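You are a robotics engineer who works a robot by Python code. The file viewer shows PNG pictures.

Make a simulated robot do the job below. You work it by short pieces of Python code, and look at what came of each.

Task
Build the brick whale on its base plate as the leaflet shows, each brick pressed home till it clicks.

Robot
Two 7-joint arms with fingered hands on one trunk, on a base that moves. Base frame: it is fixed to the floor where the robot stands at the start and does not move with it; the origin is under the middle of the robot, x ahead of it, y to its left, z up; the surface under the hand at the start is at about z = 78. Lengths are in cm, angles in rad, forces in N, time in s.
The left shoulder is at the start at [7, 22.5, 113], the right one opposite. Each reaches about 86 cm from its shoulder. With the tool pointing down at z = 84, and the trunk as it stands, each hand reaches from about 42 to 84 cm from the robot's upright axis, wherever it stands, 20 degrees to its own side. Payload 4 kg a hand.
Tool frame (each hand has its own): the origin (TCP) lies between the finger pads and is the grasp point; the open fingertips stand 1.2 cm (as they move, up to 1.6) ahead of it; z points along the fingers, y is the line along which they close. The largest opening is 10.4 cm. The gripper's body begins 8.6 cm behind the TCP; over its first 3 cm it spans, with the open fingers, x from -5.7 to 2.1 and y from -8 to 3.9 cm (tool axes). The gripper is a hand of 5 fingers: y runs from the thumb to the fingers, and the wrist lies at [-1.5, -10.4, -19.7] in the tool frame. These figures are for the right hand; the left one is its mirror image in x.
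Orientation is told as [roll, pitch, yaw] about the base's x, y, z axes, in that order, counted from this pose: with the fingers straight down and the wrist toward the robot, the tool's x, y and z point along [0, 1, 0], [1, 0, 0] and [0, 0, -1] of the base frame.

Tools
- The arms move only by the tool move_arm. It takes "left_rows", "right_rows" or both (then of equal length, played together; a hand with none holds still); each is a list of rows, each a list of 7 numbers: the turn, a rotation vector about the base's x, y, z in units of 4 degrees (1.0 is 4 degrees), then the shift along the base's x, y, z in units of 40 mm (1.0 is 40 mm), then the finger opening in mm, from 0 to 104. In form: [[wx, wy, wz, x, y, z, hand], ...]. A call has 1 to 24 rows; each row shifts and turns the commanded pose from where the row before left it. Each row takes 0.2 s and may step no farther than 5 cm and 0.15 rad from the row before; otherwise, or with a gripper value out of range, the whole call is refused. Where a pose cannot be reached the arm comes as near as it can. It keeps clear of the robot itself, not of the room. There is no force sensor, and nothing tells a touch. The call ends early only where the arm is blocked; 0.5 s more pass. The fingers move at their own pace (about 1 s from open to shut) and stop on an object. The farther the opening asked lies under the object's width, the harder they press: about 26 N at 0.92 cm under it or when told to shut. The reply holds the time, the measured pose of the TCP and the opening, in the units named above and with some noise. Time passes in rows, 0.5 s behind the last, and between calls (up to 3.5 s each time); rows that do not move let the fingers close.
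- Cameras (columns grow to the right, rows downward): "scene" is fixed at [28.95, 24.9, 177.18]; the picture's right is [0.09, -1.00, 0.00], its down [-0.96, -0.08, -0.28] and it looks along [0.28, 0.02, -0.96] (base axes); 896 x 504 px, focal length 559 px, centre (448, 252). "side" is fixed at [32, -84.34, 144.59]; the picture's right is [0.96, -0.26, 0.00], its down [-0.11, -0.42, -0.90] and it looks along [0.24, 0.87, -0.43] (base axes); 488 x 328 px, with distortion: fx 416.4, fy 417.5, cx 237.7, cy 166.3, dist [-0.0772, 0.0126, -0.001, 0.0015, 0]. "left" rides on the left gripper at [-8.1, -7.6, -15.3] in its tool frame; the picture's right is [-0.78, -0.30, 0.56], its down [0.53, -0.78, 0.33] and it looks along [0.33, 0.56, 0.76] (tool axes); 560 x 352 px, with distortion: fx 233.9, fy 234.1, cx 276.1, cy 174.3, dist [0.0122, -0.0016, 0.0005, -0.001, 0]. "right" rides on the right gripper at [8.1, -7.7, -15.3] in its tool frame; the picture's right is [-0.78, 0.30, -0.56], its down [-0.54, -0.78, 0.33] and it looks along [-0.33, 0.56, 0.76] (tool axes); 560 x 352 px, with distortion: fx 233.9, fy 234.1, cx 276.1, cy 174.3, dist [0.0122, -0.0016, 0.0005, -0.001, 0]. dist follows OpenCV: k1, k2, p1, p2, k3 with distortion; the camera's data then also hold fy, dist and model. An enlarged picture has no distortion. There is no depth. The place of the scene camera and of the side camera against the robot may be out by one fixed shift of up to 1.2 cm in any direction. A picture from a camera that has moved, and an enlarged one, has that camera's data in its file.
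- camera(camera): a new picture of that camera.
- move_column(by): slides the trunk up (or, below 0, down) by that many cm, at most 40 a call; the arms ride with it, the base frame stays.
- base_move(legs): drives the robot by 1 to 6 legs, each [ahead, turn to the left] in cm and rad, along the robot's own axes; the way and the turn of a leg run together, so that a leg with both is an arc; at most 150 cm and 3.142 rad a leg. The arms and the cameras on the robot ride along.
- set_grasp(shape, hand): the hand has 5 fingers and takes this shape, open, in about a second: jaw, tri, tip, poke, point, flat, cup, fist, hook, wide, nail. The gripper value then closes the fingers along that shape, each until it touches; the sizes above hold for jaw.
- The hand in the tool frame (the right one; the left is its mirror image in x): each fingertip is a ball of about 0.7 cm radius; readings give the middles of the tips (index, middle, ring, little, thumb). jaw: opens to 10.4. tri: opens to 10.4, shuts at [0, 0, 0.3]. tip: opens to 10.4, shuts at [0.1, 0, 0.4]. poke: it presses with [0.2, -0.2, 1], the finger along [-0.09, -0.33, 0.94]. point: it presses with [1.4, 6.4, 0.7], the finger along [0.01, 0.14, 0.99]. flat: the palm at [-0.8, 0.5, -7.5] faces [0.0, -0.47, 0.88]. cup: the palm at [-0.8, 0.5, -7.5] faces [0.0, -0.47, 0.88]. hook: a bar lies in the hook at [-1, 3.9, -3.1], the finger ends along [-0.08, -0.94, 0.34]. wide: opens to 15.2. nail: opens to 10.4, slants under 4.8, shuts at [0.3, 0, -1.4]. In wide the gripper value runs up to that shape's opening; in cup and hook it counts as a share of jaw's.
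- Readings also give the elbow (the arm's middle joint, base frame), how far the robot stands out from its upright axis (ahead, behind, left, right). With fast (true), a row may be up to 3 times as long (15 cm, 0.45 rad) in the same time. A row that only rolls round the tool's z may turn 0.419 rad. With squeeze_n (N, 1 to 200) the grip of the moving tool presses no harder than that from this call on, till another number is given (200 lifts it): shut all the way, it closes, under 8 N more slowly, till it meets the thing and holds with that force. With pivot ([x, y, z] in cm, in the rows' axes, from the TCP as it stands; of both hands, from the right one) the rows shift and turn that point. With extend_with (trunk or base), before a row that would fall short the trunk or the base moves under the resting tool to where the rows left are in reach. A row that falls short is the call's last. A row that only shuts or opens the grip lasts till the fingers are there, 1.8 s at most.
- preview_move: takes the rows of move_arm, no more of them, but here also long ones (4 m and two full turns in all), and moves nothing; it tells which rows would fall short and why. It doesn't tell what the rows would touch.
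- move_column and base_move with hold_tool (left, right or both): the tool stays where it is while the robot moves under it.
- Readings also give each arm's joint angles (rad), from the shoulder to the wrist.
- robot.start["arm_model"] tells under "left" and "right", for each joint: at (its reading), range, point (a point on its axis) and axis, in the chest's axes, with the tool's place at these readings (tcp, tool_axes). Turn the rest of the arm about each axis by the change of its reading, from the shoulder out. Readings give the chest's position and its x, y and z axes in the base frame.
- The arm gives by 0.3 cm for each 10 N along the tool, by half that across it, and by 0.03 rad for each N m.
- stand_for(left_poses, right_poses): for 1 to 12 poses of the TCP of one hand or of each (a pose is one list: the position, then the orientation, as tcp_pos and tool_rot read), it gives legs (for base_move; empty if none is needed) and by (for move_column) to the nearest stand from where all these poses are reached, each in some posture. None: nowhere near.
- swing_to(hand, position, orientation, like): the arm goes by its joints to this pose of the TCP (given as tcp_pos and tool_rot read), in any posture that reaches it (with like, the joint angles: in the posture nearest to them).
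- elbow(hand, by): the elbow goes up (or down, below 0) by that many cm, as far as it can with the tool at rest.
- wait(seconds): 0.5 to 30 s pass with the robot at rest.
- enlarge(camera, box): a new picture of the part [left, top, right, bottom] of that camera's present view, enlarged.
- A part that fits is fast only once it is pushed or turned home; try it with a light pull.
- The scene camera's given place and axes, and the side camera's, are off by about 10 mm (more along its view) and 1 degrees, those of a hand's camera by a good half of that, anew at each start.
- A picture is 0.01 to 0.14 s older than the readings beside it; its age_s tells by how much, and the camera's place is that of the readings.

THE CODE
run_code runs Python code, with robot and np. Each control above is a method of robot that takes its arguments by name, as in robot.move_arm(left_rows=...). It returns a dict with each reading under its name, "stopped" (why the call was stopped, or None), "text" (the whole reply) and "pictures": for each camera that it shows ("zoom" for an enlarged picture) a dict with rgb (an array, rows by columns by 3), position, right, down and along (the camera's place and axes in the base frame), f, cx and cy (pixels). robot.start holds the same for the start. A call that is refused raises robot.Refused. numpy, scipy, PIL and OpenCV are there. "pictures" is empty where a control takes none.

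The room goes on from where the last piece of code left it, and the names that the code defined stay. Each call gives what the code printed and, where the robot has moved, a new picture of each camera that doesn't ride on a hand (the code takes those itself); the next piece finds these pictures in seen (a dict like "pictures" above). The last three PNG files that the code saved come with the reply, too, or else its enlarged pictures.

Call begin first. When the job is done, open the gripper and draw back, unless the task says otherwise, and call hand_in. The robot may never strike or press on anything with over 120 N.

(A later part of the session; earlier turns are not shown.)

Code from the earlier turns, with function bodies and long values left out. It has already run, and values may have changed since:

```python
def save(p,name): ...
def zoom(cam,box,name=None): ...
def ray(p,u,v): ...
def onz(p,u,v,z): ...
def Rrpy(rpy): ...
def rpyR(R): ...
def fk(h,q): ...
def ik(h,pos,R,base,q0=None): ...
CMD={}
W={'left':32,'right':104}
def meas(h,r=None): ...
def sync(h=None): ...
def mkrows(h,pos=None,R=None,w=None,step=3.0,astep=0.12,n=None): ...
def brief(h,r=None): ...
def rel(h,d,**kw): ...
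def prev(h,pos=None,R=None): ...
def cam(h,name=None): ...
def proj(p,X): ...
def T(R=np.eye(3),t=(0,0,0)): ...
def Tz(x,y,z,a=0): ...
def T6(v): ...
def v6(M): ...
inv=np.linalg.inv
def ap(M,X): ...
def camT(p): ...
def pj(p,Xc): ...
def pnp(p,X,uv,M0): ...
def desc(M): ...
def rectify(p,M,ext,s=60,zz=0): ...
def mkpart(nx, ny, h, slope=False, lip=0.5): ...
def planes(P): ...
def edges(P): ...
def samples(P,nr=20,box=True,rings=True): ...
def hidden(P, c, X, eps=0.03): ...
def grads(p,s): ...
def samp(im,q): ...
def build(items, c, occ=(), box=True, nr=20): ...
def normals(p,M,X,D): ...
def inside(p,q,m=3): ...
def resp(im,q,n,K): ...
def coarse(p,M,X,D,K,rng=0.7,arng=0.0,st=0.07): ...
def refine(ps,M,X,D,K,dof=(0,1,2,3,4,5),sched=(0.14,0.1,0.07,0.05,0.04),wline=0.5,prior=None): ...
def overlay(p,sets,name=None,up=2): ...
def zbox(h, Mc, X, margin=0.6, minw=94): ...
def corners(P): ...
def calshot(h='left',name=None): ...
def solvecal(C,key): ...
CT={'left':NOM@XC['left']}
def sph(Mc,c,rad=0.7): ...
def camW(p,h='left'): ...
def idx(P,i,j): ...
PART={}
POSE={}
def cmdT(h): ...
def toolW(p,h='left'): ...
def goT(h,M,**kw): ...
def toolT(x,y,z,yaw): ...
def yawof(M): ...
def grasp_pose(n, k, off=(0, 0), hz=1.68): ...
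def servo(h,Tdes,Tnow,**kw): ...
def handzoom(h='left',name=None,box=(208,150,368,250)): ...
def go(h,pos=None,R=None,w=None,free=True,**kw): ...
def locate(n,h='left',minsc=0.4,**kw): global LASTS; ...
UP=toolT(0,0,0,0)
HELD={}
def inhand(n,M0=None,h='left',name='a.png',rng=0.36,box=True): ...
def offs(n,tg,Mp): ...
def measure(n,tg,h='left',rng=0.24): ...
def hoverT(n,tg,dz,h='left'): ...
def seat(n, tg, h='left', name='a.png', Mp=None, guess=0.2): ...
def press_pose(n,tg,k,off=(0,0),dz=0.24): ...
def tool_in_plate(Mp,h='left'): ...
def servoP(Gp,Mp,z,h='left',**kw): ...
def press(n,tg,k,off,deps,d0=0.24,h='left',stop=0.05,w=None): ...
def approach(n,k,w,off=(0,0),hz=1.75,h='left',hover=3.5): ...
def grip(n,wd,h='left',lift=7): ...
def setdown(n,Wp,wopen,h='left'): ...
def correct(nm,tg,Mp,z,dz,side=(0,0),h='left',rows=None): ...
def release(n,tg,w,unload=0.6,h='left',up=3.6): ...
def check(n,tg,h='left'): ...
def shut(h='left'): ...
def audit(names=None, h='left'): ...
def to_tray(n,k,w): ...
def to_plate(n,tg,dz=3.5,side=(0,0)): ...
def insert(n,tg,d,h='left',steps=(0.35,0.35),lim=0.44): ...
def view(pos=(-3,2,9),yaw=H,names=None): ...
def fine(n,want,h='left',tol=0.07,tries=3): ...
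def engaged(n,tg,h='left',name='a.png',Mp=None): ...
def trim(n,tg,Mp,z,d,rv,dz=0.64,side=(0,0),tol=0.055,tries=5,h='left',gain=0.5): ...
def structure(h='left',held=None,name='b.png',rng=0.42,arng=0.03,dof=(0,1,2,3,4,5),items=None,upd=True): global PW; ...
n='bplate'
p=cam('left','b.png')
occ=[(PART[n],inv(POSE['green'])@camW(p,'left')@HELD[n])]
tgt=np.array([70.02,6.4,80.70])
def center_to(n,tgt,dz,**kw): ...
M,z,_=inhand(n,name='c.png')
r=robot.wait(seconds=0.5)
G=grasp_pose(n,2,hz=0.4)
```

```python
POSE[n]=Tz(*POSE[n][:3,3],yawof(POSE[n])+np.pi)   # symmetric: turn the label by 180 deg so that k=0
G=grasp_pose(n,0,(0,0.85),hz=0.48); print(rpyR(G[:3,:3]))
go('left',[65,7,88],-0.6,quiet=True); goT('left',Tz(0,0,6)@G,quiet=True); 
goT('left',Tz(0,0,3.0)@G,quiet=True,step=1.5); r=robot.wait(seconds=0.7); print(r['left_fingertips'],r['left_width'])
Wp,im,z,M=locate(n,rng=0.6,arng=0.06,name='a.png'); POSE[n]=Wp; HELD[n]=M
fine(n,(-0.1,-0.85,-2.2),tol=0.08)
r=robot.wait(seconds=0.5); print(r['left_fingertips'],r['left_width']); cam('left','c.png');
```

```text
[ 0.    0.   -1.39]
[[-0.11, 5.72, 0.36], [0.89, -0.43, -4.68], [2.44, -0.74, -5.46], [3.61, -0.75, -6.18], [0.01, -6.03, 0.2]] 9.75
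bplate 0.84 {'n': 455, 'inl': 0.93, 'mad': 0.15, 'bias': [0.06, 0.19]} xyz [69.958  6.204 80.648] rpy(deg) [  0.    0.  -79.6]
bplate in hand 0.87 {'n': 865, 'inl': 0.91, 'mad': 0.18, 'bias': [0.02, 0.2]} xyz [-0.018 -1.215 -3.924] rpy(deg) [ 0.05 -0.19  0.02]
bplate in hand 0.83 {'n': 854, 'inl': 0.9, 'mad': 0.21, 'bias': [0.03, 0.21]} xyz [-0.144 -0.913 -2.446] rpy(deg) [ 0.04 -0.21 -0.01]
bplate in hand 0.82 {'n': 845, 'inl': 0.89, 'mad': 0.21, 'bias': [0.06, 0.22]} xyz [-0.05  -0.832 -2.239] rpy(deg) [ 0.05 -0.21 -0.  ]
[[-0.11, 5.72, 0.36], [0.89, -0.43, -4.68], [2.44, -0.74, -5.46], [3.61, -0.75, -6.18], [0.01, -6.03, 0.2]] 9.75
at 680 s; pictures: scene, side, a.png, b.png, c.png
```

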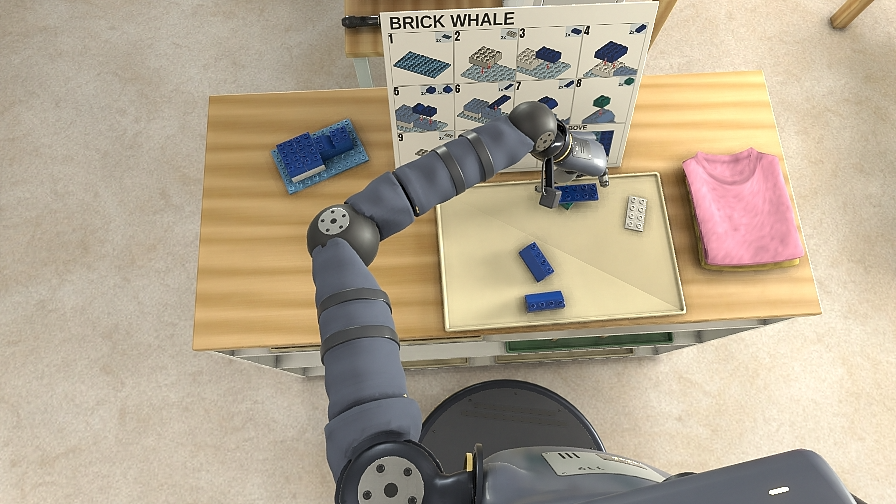

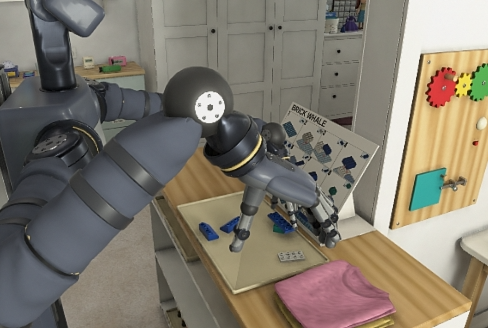

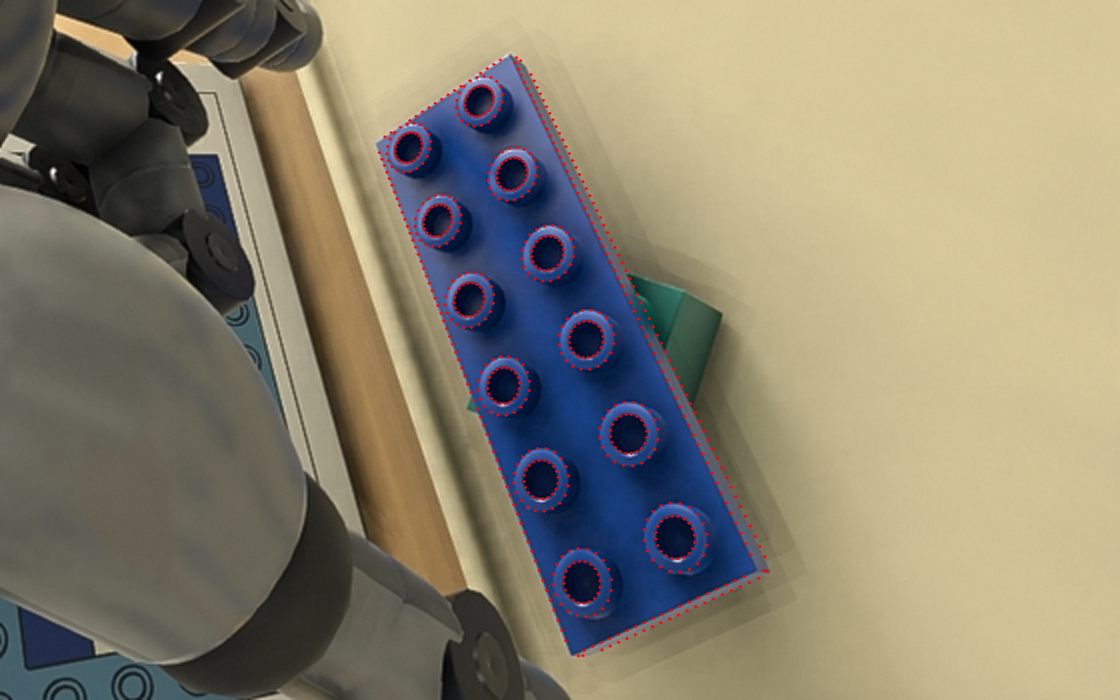

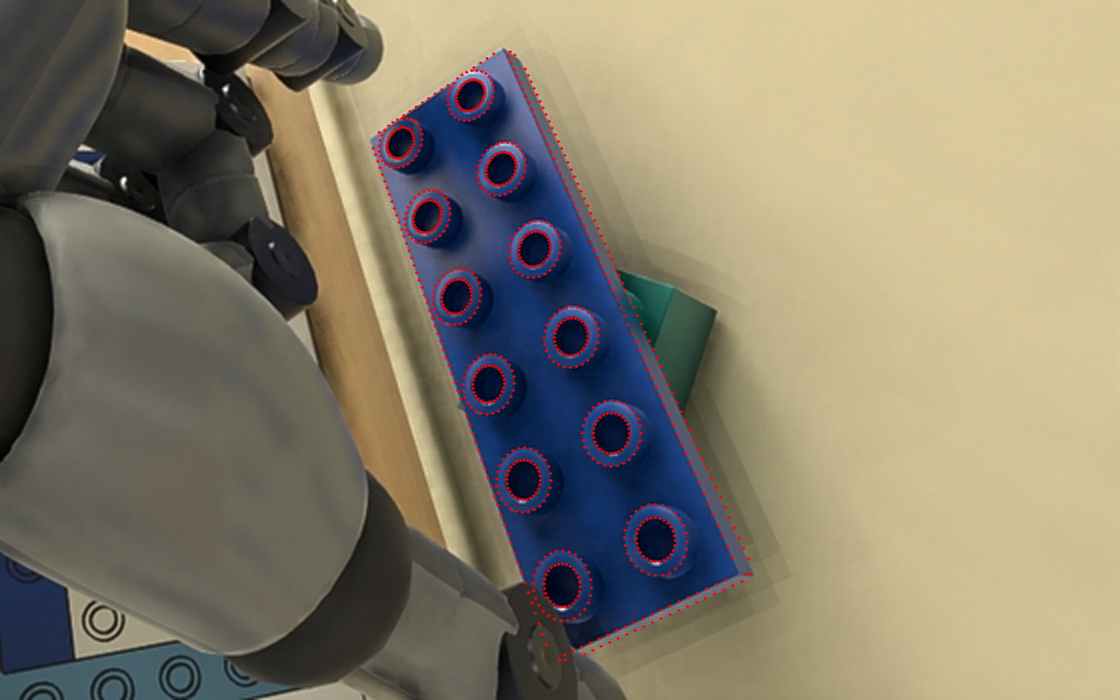

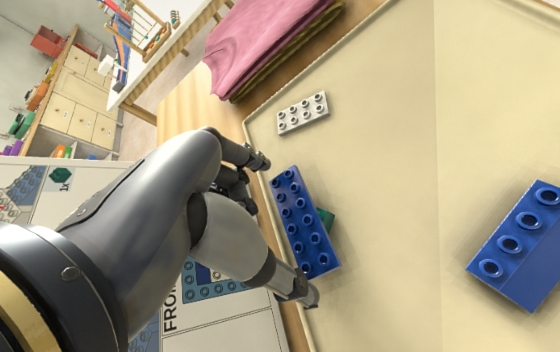

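```python
fine(n,(-0.05,-0.83,-0.5),tol=0.07)
M,z,_=inhand(n,name='a.png')
r=go('left',w=98,quiet=True); r=go('left',w=85,quiet=True); r=robot.wait(seconds=0.5); print(r['left_fingertips'],r['left_width'])
inhand(n,name='b.png')
rel('left',[0,0,1.2],step=0.6,quiet=True)
for i in range(3):
    r=robot.wait(seconds=2.0); inhand(n,name='c.png')
print(r['left_fingertips'],r['left_width'])
```

```text
bplate in hand 0.81 {'n': 845, 'inl': 0.89, 'mad': 0.21, 'bias': [0.06, 0.21]} xyz [-0.053 -0.827 -2.238] rpy(deg) [ 0.07 -0.19  0.01]
bplate in hand 0.74 {'n': 806, 'inl': 0.84, 'mad': 0.24, 'bias': [0.04, 0.18]} xyz [-0.099 -0.74  -0.557] rpy(deg) [-0.01 -0.17  0.01]
bplate in hand 0.74 {'n': 808, 'inl': 0.84, 'mad': 0.24, 'bias': [0.08, 0.18]} xyz [-0.006 -0.759 -0.548] rpy(deg) [ 0.   -0.21 -0.02]
bplate in hand 0.73 {'n': 821, 'inl': 0.86, 'mad': 0.25, 'bias': [0.08, 0.2]} xyz [-0.025 -0.842 -0.518] rpy(deg) [-0.02 -0.19  0.01]
[[0.01, 4.81, 0.51], [0.96, -0.19, -5.91], [2.49, -0.45, -6.49], [3.7, -0.49, -6.97], [0.06, -5.55, 0.36]] 9.29
bplate in hand 0.66 {'n': 783, 'inl': 0.82, 'mad': 0.22, 'bias': [0.08, 0.17]} xyz [-0.115 -0.828 -0.613] rpy(deg) [-0.94 -1.77  0.22]
bplate in hand 0.74 {'n': 793, 'inl': 0.83, 'mad': 0.24, 'bias': [0.06, 0.16]} xyz [-0.148 -0.851 -0.764] rpy(deg) [ 0.23 -2.71 -0.53]
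bplate in hand 0.73 {'n': 804, 'inl': 0.83, 'mad': 0.23, 'bias': [0.06, 0.14]} xyz [-0.123 -0.819 -0.787] rpy(deg) [ 0.31 -3.06 -0.24]
bplate in hand 0.12 {'n': 218, 'inl': 0.16, 'mad': 0.7, 'bias': [0.29, -0.04]} xyz [-0.044 -0.344 -1.26 ] rpy(deg) [ 2.71 -2.28 -6.4 ]
[[-0.13, 2.32, 0.53], [0.96, -0.19, -5.91], [2.52, -0.33, -6.52], [3.7, -0.49, -6.97], [-0.03, -3.13, 0.55]] 5.38
at 700 s; pictures: scene, side, a.png, b.png, c.png
```

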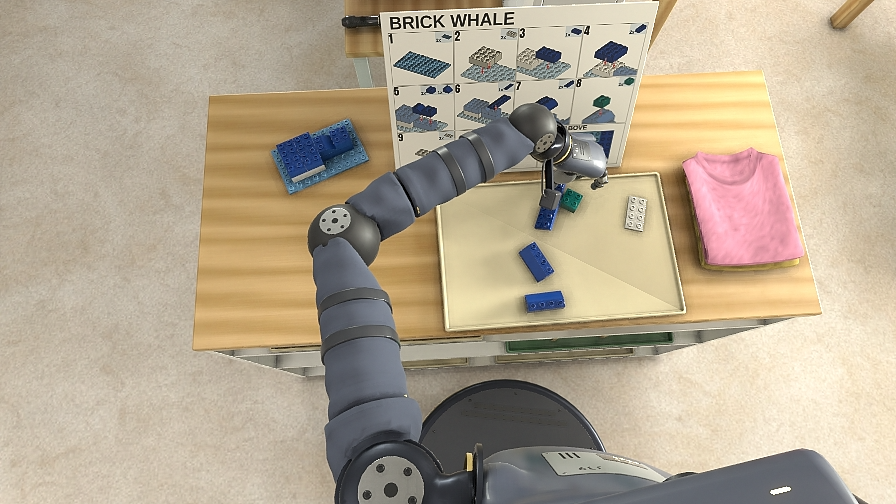

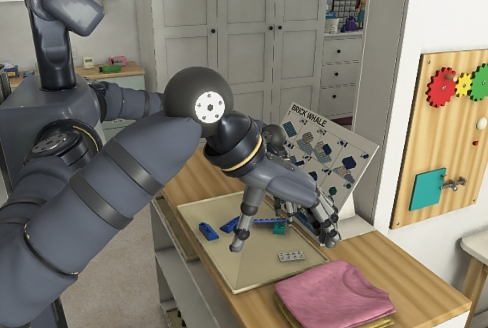

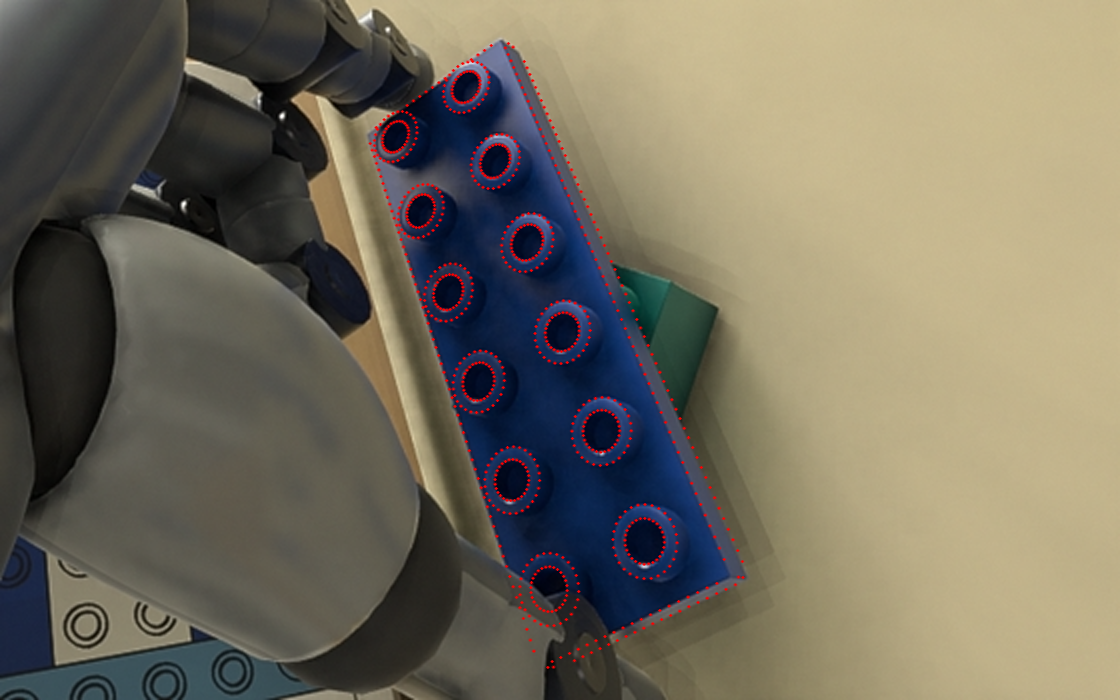

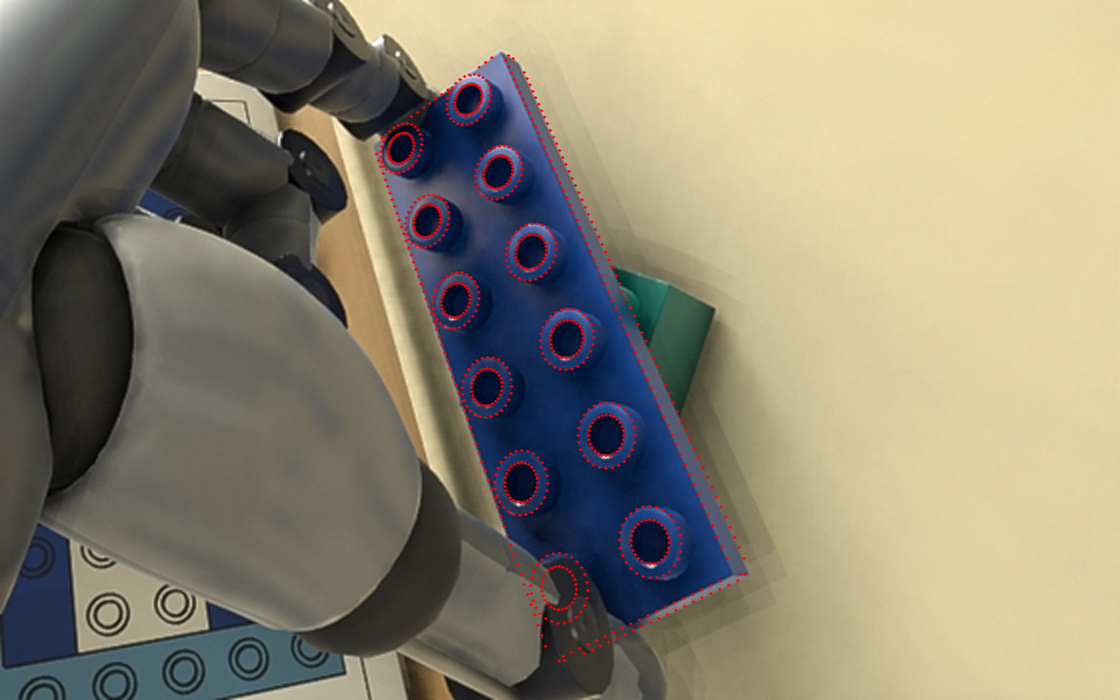

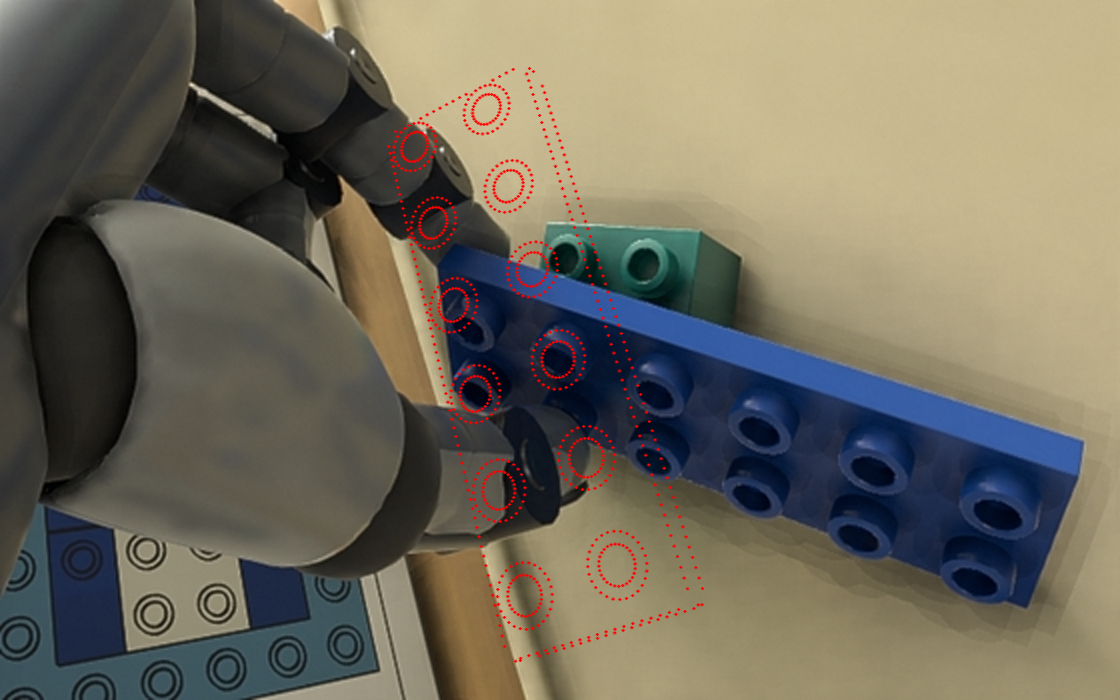

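```python
r=robot.wait(seconds=1.0); print(r['left_fingertips'],r['left_width'],r['left_tcp_pos'])
cam('left','a.png'); zoom('left',[220,130,420,290],'b.png'); zoom('side',[230,180,320,250],'c.png');
```

```text
[[-0.08, 5.07, 0.42], [0.94, -0.39, -4.77], [2.52, -0.71, -5.49], [3.51, -0.8, -6.23], [0.01, -5.13, 0.28]] 8.61 [70.85, 6.28, 82.56]
at 701 s; pictures: scene, side, a.png, b.png, c.png
```

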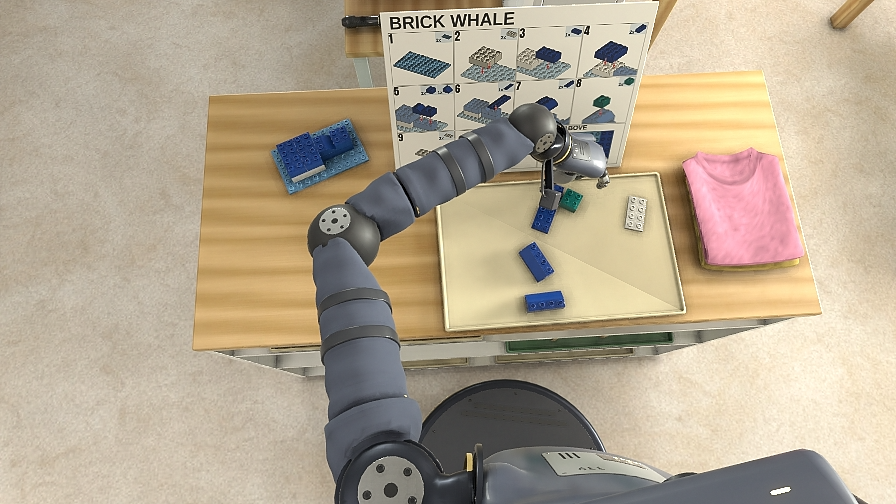

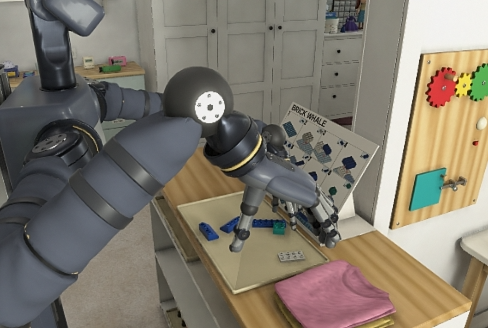

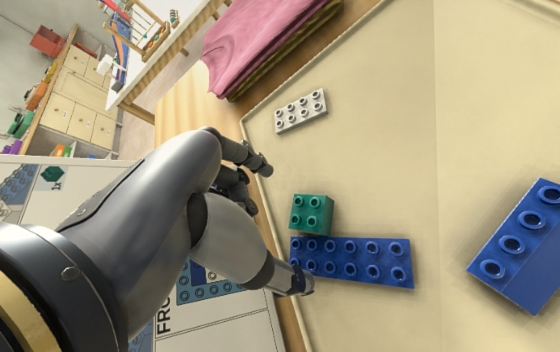

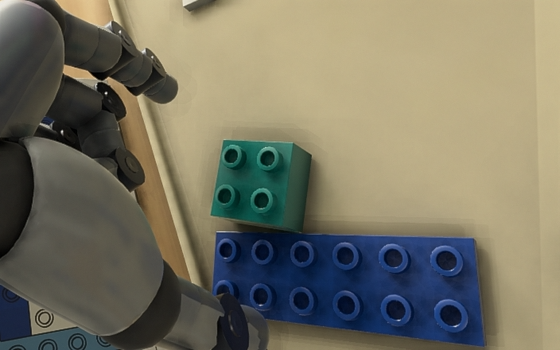

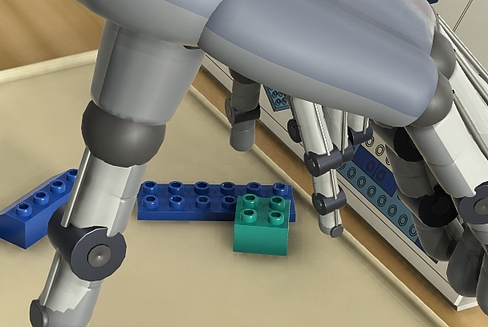

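```python
rel('left',[0,0,5],step=1.5,quiet=True)
go('left',[66,8,88],-0.9,quiet=True)
r=robot.set_grasp(shape='tri',hand='left'); W['left']=104
go('left',[66,8,87],-0.35,w=70,quiet=True); robot.wait(seconds=0.7)
p=cam('left','c.png')
POSE['green']=locate('green',pose=Tz(69.6,5.9,78.34,np.radians(-20)),rng=1.3,arng=0.3,name='a.png')[0]
POSE['bplate']=locate('bplate',pose=Tz(67.6,10,78.34,np.radians(-17)),rng=1.3,arng=0.2,name='b.png')[0]
```

```text
green 0.8 {'n': 156, 'inl': 0.96, 'mad': 0.19, 'bias': [-0.11, 0.25]} xyz [69.38   5.72  78.278] rpy(deg) [  0.     0.   -23.58]
bplate 0.8 {'n': 437, 'inl': 0.9, 'mad': 0.13, 'bias': [0.01, 0.12]} xyz [67.902  9.742 78.285] rpy(deg) [  0.    0.  -16.7]
at 707 s; pictures: scene, side, c.png, a.png, b.png
```

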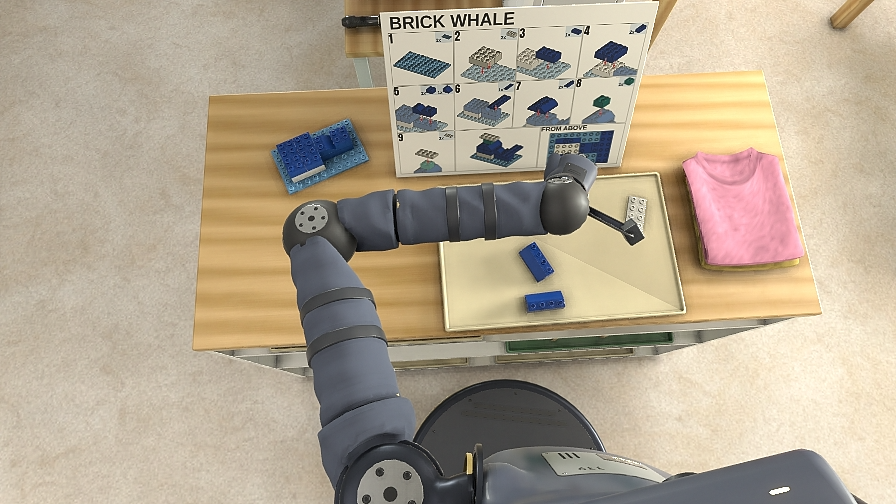

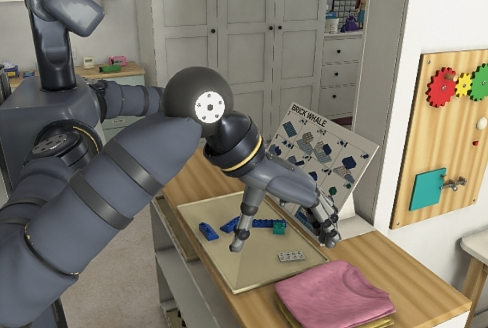

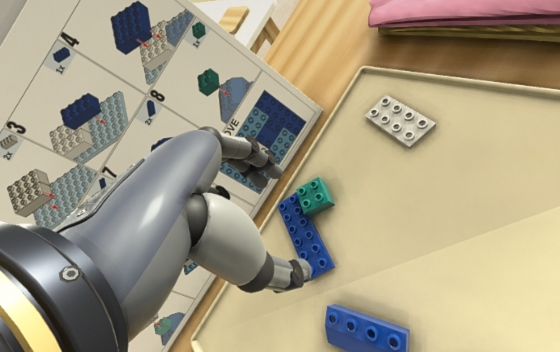

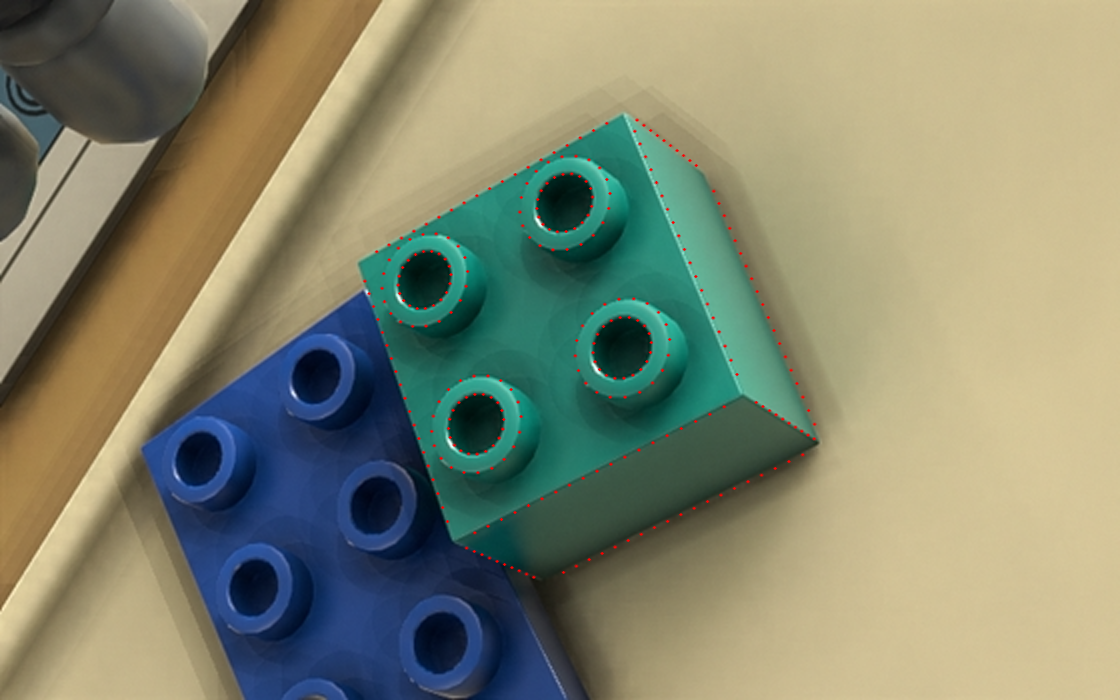

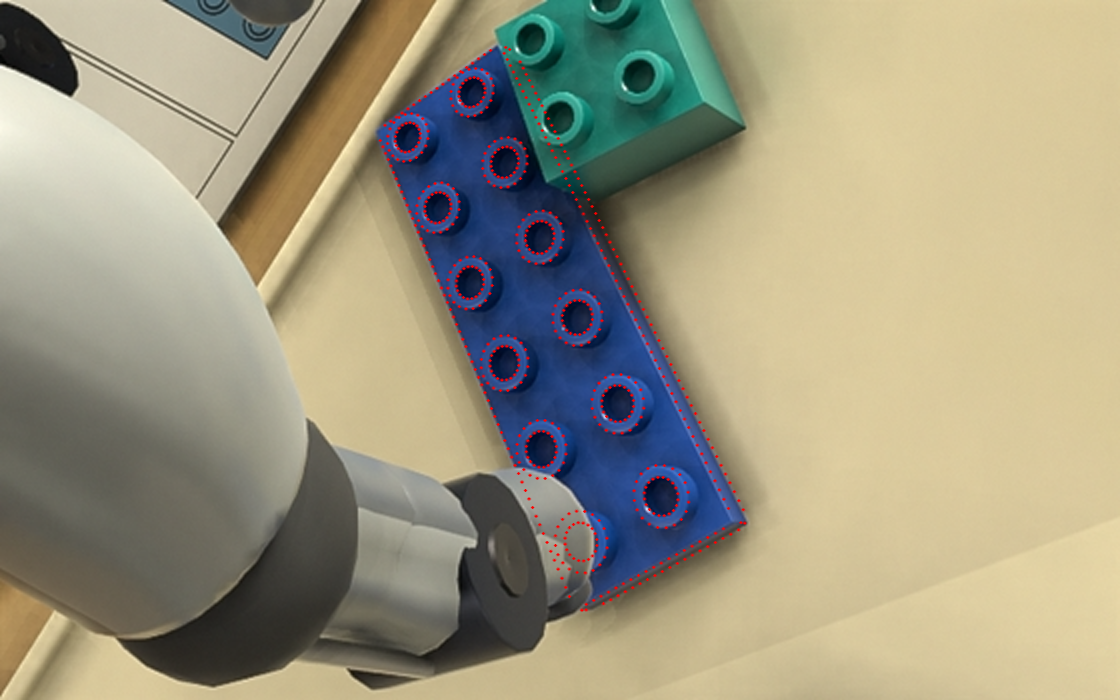

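```python
n='green'
approach(n,0,46,off=(0,-0.15),hz=1.7)
fine(n,(0.1,0.15,-1.7),tol=0.1,tries=2)
grip(n,32)
```

```text
yaw [ 0.     0.    -0.412]
green 0.78 {'n': 149, 'inl': 0.92, 'mad': 0.16, 'bias': [-0.09, 0.2]} xyz [69.402  5.723 78.378] rpy(deg) [  0.     0.   -23.51]
green 0.8 {'n': 155, 'inl': 0.97, 'mad': 0.17, 'bias': [-0.09, 0.15]} xyz [69.415  5.833 78.322] rpy(deg) [  0.    -0.   -23.59]
left tcp [69.41, 5.61, 80.01] rot [0.001, 0.003, -0.412] w 4.39 | cmd [69.23  5.51 79.65] [-0.001 -0.004 -0.409] q [ 1.22  0.39 -1.54  1.68  0.69 -1.13  1.03] stop None
green in hand 0.76 {'n': 304, 'inl': 0.75, 'mad': 0.33, 'bias': [-0.03, 0.26]} xyz [ 0.002  0.309 -1.736] rpy(deg) [ 0.51 -0.24  0.23]
green in hand 0.76 {'n': 302, 'inl': 0.74, 'mad': 0.33, 'bias': [-0.03, 0.28]} xyz [ 0.003  0.31  -1.738] rpy(deg) [ 0.51 -0.23  0.23]
green in hand 0.77 {'n': 317, 'inl': 0.79, 'mad': 0.3, 'bias': [-0.03, 0.27]} xyz [ 0.087  0.125 -1.62 ] rpy(deg) [ 0.52 -0.21  0.19]
2.77 [[-0.83, 2.08, 0.41], [0.89, 2.07, 0.36], [2.49, -0.74, -5.73], [3.67, -0.83, -6.27], [-0.02, -2.0, 0.32]]
left tcp [69.26, 5.82, 87.17] rot [0.002, -0.005, -0.411] w 2.63 | cmd [69.21  5.67 86.61] [-0.001 -0.004 -0.409] q [ 1.33  0.42 -1.47  1.76  0.81 -1.23  1.01] stop None
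green in hand 0.75 {'n': 312, 'inl': 0.74, 'mad': 0.35, 'bias': [-0.04, 0.26]} xyz [ 0.103  0.068 -1.59 ] rpy(deg) [-0.74  0.33  1.36]
at 718 s; pictures: scene, side, a.png, b.png, c.png
```

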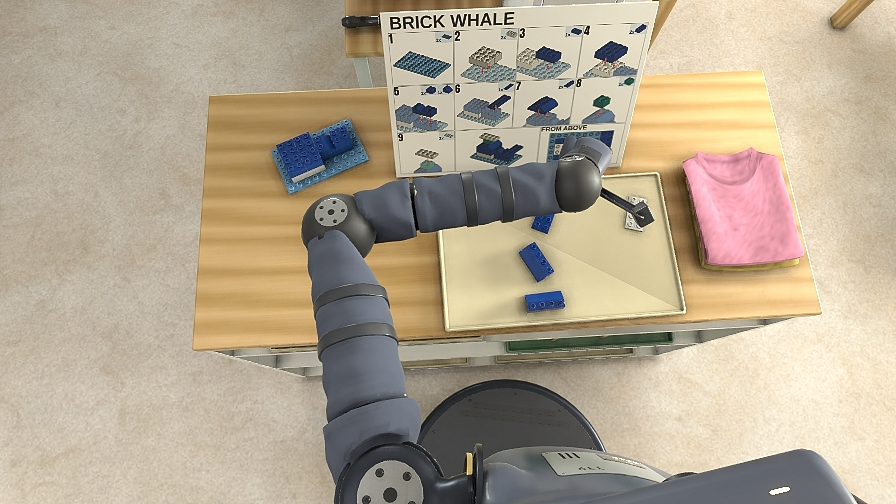

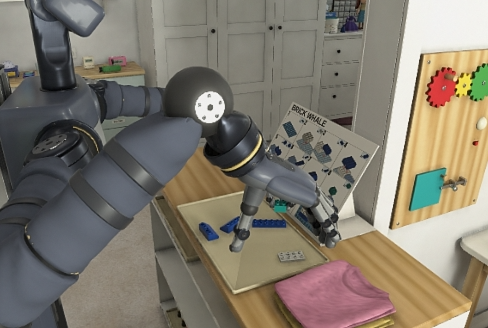

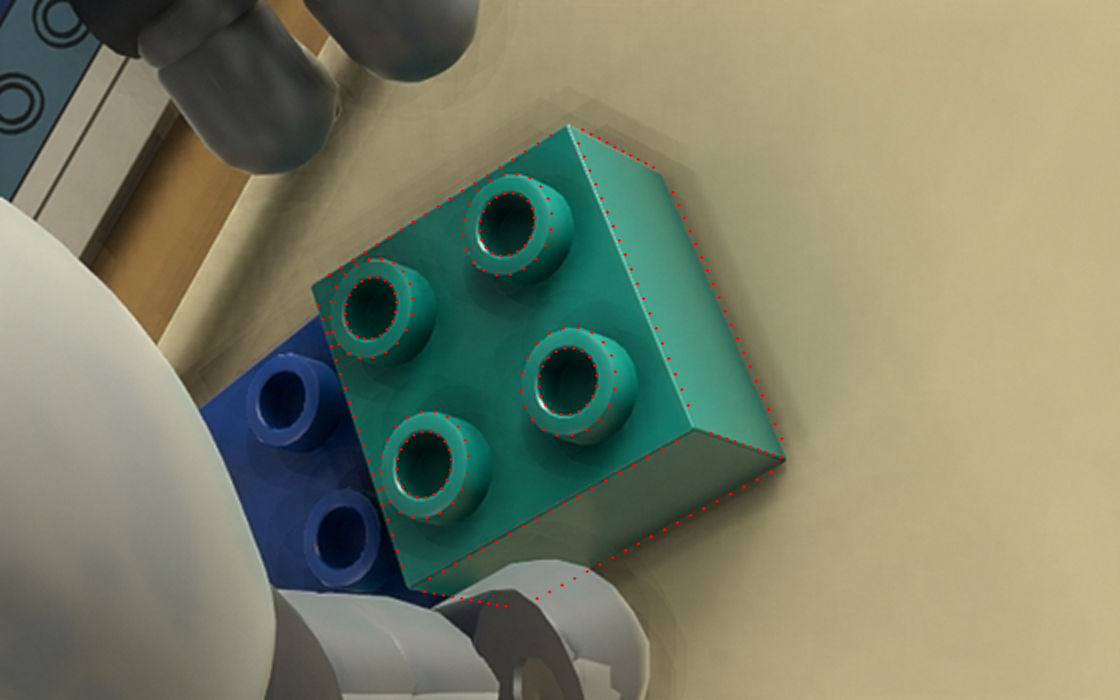

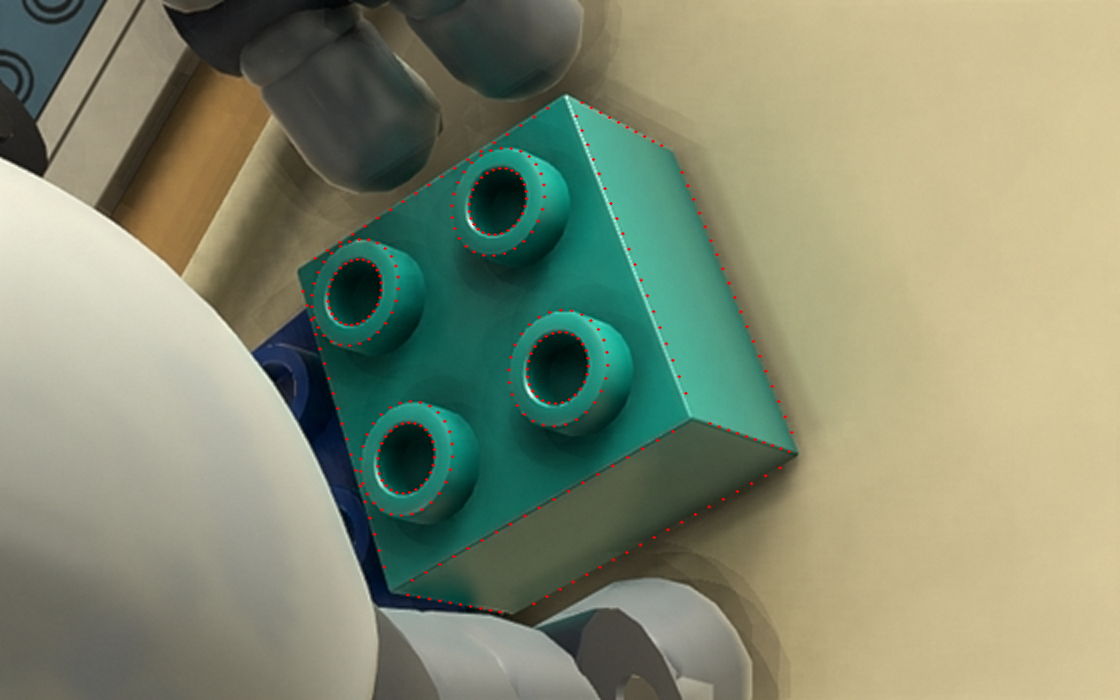

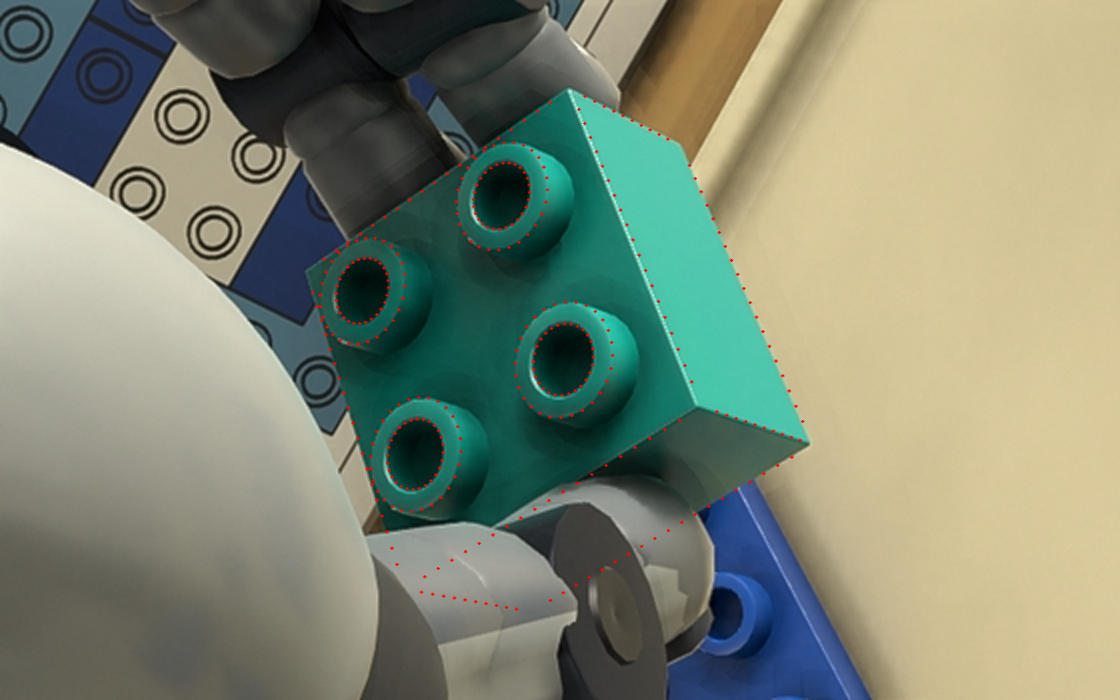

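```python
go('left',[62,10,88],-0.35,quiet=True); go('left',[62,42,88],-0.25,quiet=True)
setdown('green',Tz(62,42,77.97,np.radians(-14)),48); robot.wait(seconds=0.5)
POSE['green']=locate('green',name='a.png')[0]
rel('left',[0,0,5],quiet=True)
r=robot.set_grasp(shape='tip',hand='left'); W['left']=104
go('left',[56,5,96],0.0,w=95,quiet=True); r=robot.wait(seconds=1.0); print(r['left_fingertips'])
s=cam('side','b.png'); q=proj(s,np.array([[56,5,97.]])); print(q)
u,v=q[0]; zoom('side',[u-42,v-32,u+42,v+24],'c.png');
```

```text
green in hand 0.74 {'n': 304, 'inl': 0.76, 'mad': 0.26, 'bias': [-0.03, 0.18]} xyz [ 0.105  0.072 -1.594] rpy(deg) [-0.61  0.32  1.5 ]
xyz [62.    41.901 79.412] rpy(deg) [  0.28   0.03 -13.87]
left tcp [61.99, 42.09, 79.6] rot [0.007, -0.008, -0.267] w 2.44 | cmd [61.87 42.05 79.07] [ 0.008 -0.006 -0.27 ] q [ 1.09  1.41 -1.51  2.    0.93 -0.65  0.61] stop None
green 0.81 {'n': 153, 'inl': 0.94, 'mad': 0.14, 'bias': [-0.05, 0.17]} xyz [62.03  42.09  77.901] rpy(deg) [  0.     0.   -13.69]
[[0.0, 5.42, 0.38], [0.86, -0.33, -4.65], [2.56, -0.72, -5.43], [3.61, -0.8, -6.12], [-0.01, -5.63, 0.3]]
[[236.568 178.61 ]]
at 735 s; pictures: scene, side, a.png, b.png, c.png
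```

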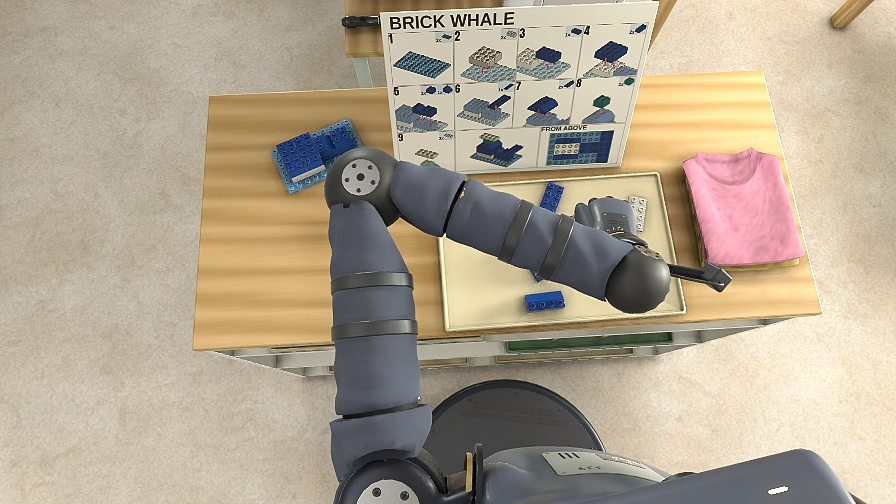

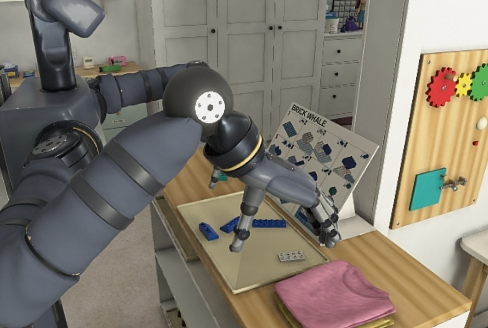

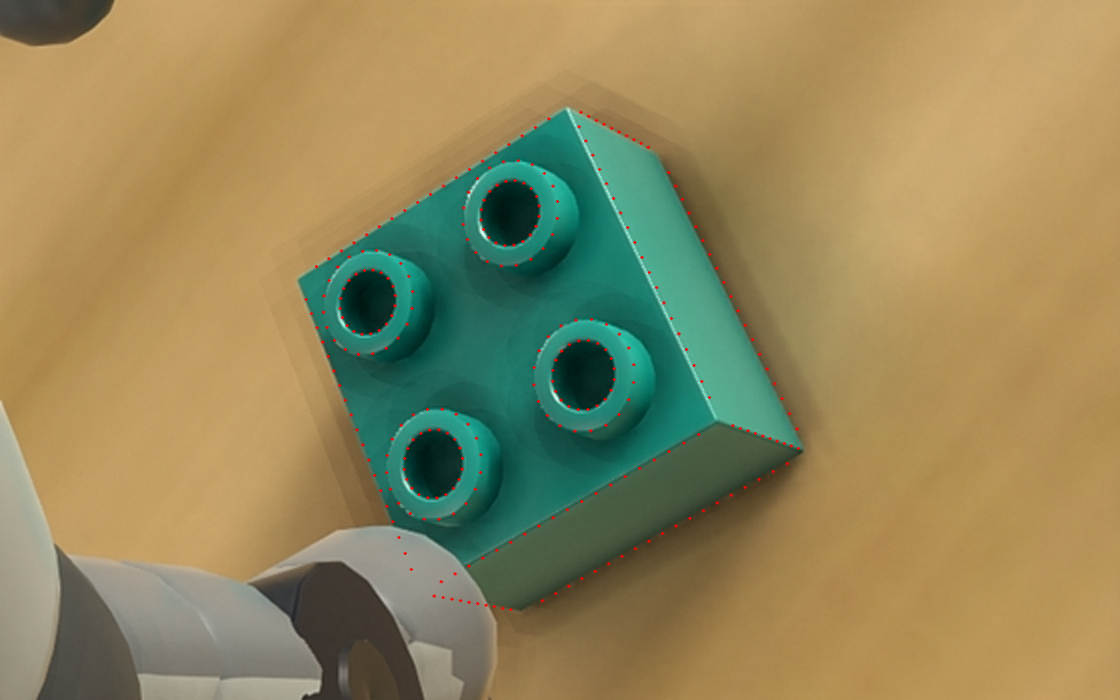

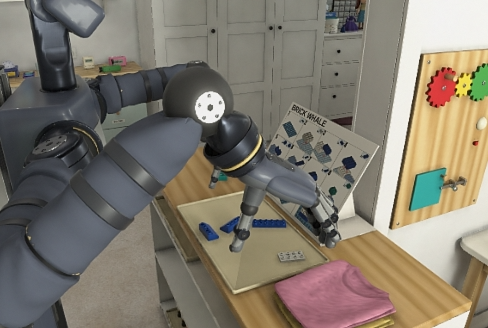

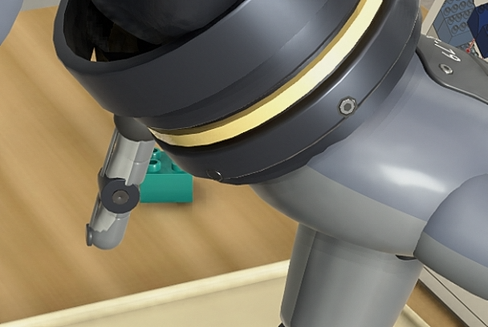

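```python
def nailpick(n,k,want=(0.0,-0.12),hover=8):
    G=grasp_pose(n,k,hz=-0.6)
    goT('left',Tz(0,0,hover)@G,w=43,quiet=True); r=robot.wait(seconds=0.7)
    goT('left',Tz(0,0,3.5)@G,quiet=True,step=1.5); robot.wait(seconds=0.5)
    Wp,im,z,M=locate(n,rng=0.6,arng=0.06,name='a.png'); POSE[n]=Wp
    G=grasp_pose(n,k,hz=-0.6); servo('left',Tz(0,0,1.2)@G,toolW(z,'left'),step=1.0); r=robot.wait(seconds=0.5)
    p=cam('left'); HELD[n]=inv(camW(p,'left'))@Wp
    fine(n,(want[0],want[1],0.1),tol=0.08,tries=3)
    M,z,_=inhand(n,name='b.png'); e=(UP@CT['left']@M)[2,3]
    rel('left',[0,0,-(0.68-e)],n=2,free=False,quiet=True); r=robot.wait(seconds=0.5)
    p=cam('left'); HELD[n]=inv(camW(p,'left'))@POSE[n]; inhand(n,name='a.png')
    r=go('left',w=0,quiet=True,free=False,squeeze_n=5); r=robot.wait(seconds=0.5); print(r['left_fingertips'],r['left_width'])
    rel('left',[0,0,3.2],step=0.8,quiet=True); r=robot.wait(seconds=0.5); print(r['left_fingertips'],r['left_width'])
    inhand(n,name='c.png')
n='bplate'
# look at index and thumb from the side first
go('left',[66,-1,86],0.0,quiet=True); robot.wait(seconds=0.5)
s=cam('side'); q=proj(s,np.array([[66,-1,87.]])); print(q); u,v=q[0]; zoom('side',[u-42,v-32,u+42,v+24],'d.png')
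go('left',[64,6,88],-0.8,quiet=True)
r=robot.set_grasp(shape='nail',hand='left'); W['left']=104
G=grasp_pose(n,-1,hz=-0.6); prev('left',G[:3,3]+[0,0,3],rpyR(G[:3,:3])[2])
```

```text
[[280.909 219.466]]
every row is in reach
left fingertips at the last pose, as now bent (base frame): [[66.4, 4.2, 80.8], [69.0, 9.8, 85.8], [70.7, 9.7, 86.6], [71.8, 9.5, 87.2], [69.8, 15.4, 80.9]]
at 741 s; pictures: scene, side, d.png
```

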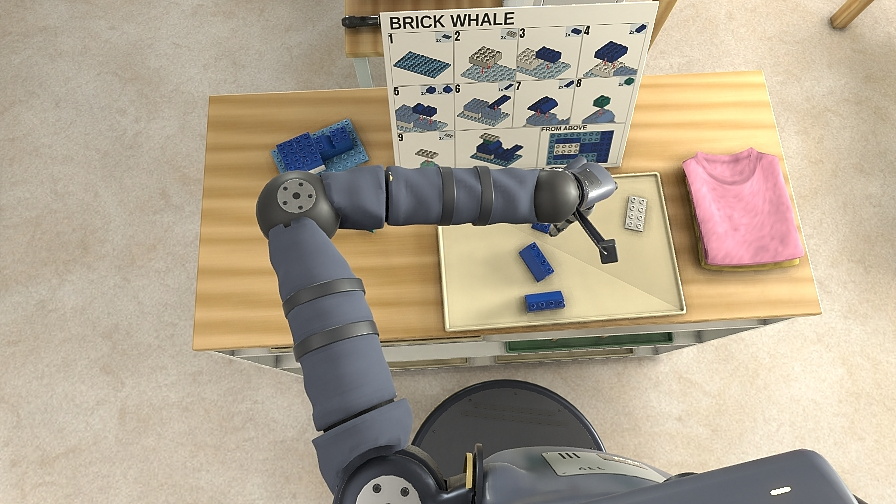

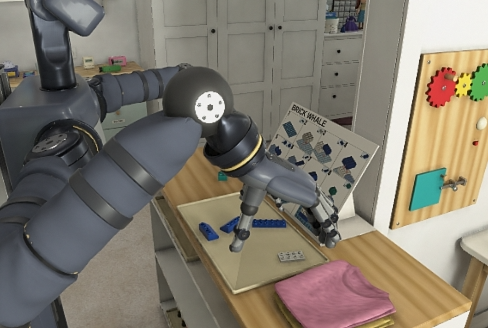

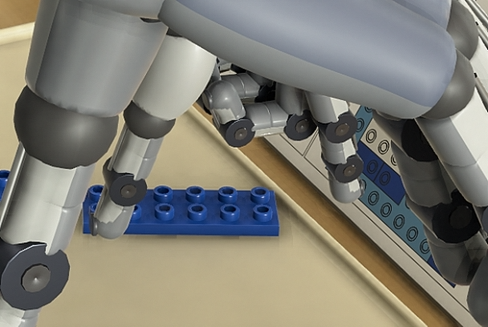

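```python
go('left',[66,10,87],-1.86,w=43,quiet=True)
nailpick('bplate',-1,want=(0.05,-0.12),hover=6)
```

```text
bplate 0.75 {'n': 425, 'inl': 0.83, 'mad': 0.16, 'bias': [-0.05, 0.25]} xyz [67.915  9.873 78.333] rpy(deg) [  0.    -0.   -16.65]
left tcp [68.07, 9.96, 79.02] rot [0.006, 0.0, -1.863] w 4.38 | cmd [67.95  9.7  78.53] [ 0.001  0.003 -1.861] q [ 1.3   0.42 -1.58  1.24  1.98 -1.08 -1.23] stop None
bplate in hand 0.58 {'n': 647, 'inl': 0.63, 'mad': 0.25, 'bias': [-0.07, 0.25]} xyz [ 0.157 -0.203 -0.607] rpy(deg) [-0.1  -0.16 90.23]
bplate in hand 0.54 {'n': 600, 'inl': 0.6, 'mad': 0.28, 'bias': [-0.07, 0.29]} xyz [ 0.032 -0.166  0.05 ] rpy(deg) [-0.1  -0.17 90.23]
bplate in hand 0.55 {'n': 602, 'inl': 0.6, 'mad': 0.27, 'bias': [-0.05, 0.26]} xyz [ 0.034 -0.167  0.05 ] rpy(deg) [-0.08 -0.12 90.21]
bplate in hand 0.46 {'n': 553, 'inl': 0.56, 'mad': 0.29, 'bias': [-0.03, 0.14]} xyz [ 0.034 -0.103  0.598] rpy(deg) [-0.28  0.02 90.1 ]
[[-0.19, 2.0, -1.39], [0.88, -0.29, -5.59], [2.57, -0.66, -6.27], [3.6, -0.68, -6.74], [-0.29, -2.17, -1.47]] 2.77
[[-0.19, 2.0, -1.39], [0.91, -0.23, -5.58], [2.51, -0.68, -6.36], [3.71, -0.59, -6.88], [-0.29, -2.17, -1.47]] 2.76
bplate in hand 0.46 {'n': 583, 'inl': 0.6, 'mad': 0.25, 'bias': [-0.01, 0.21]} xyz [ 0.046 -0.114  0.582] rpy(deg) [-1.27 -3.76 89.85]
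at 754 s; pictures: scene, side, b.png, a.png, c.png
```

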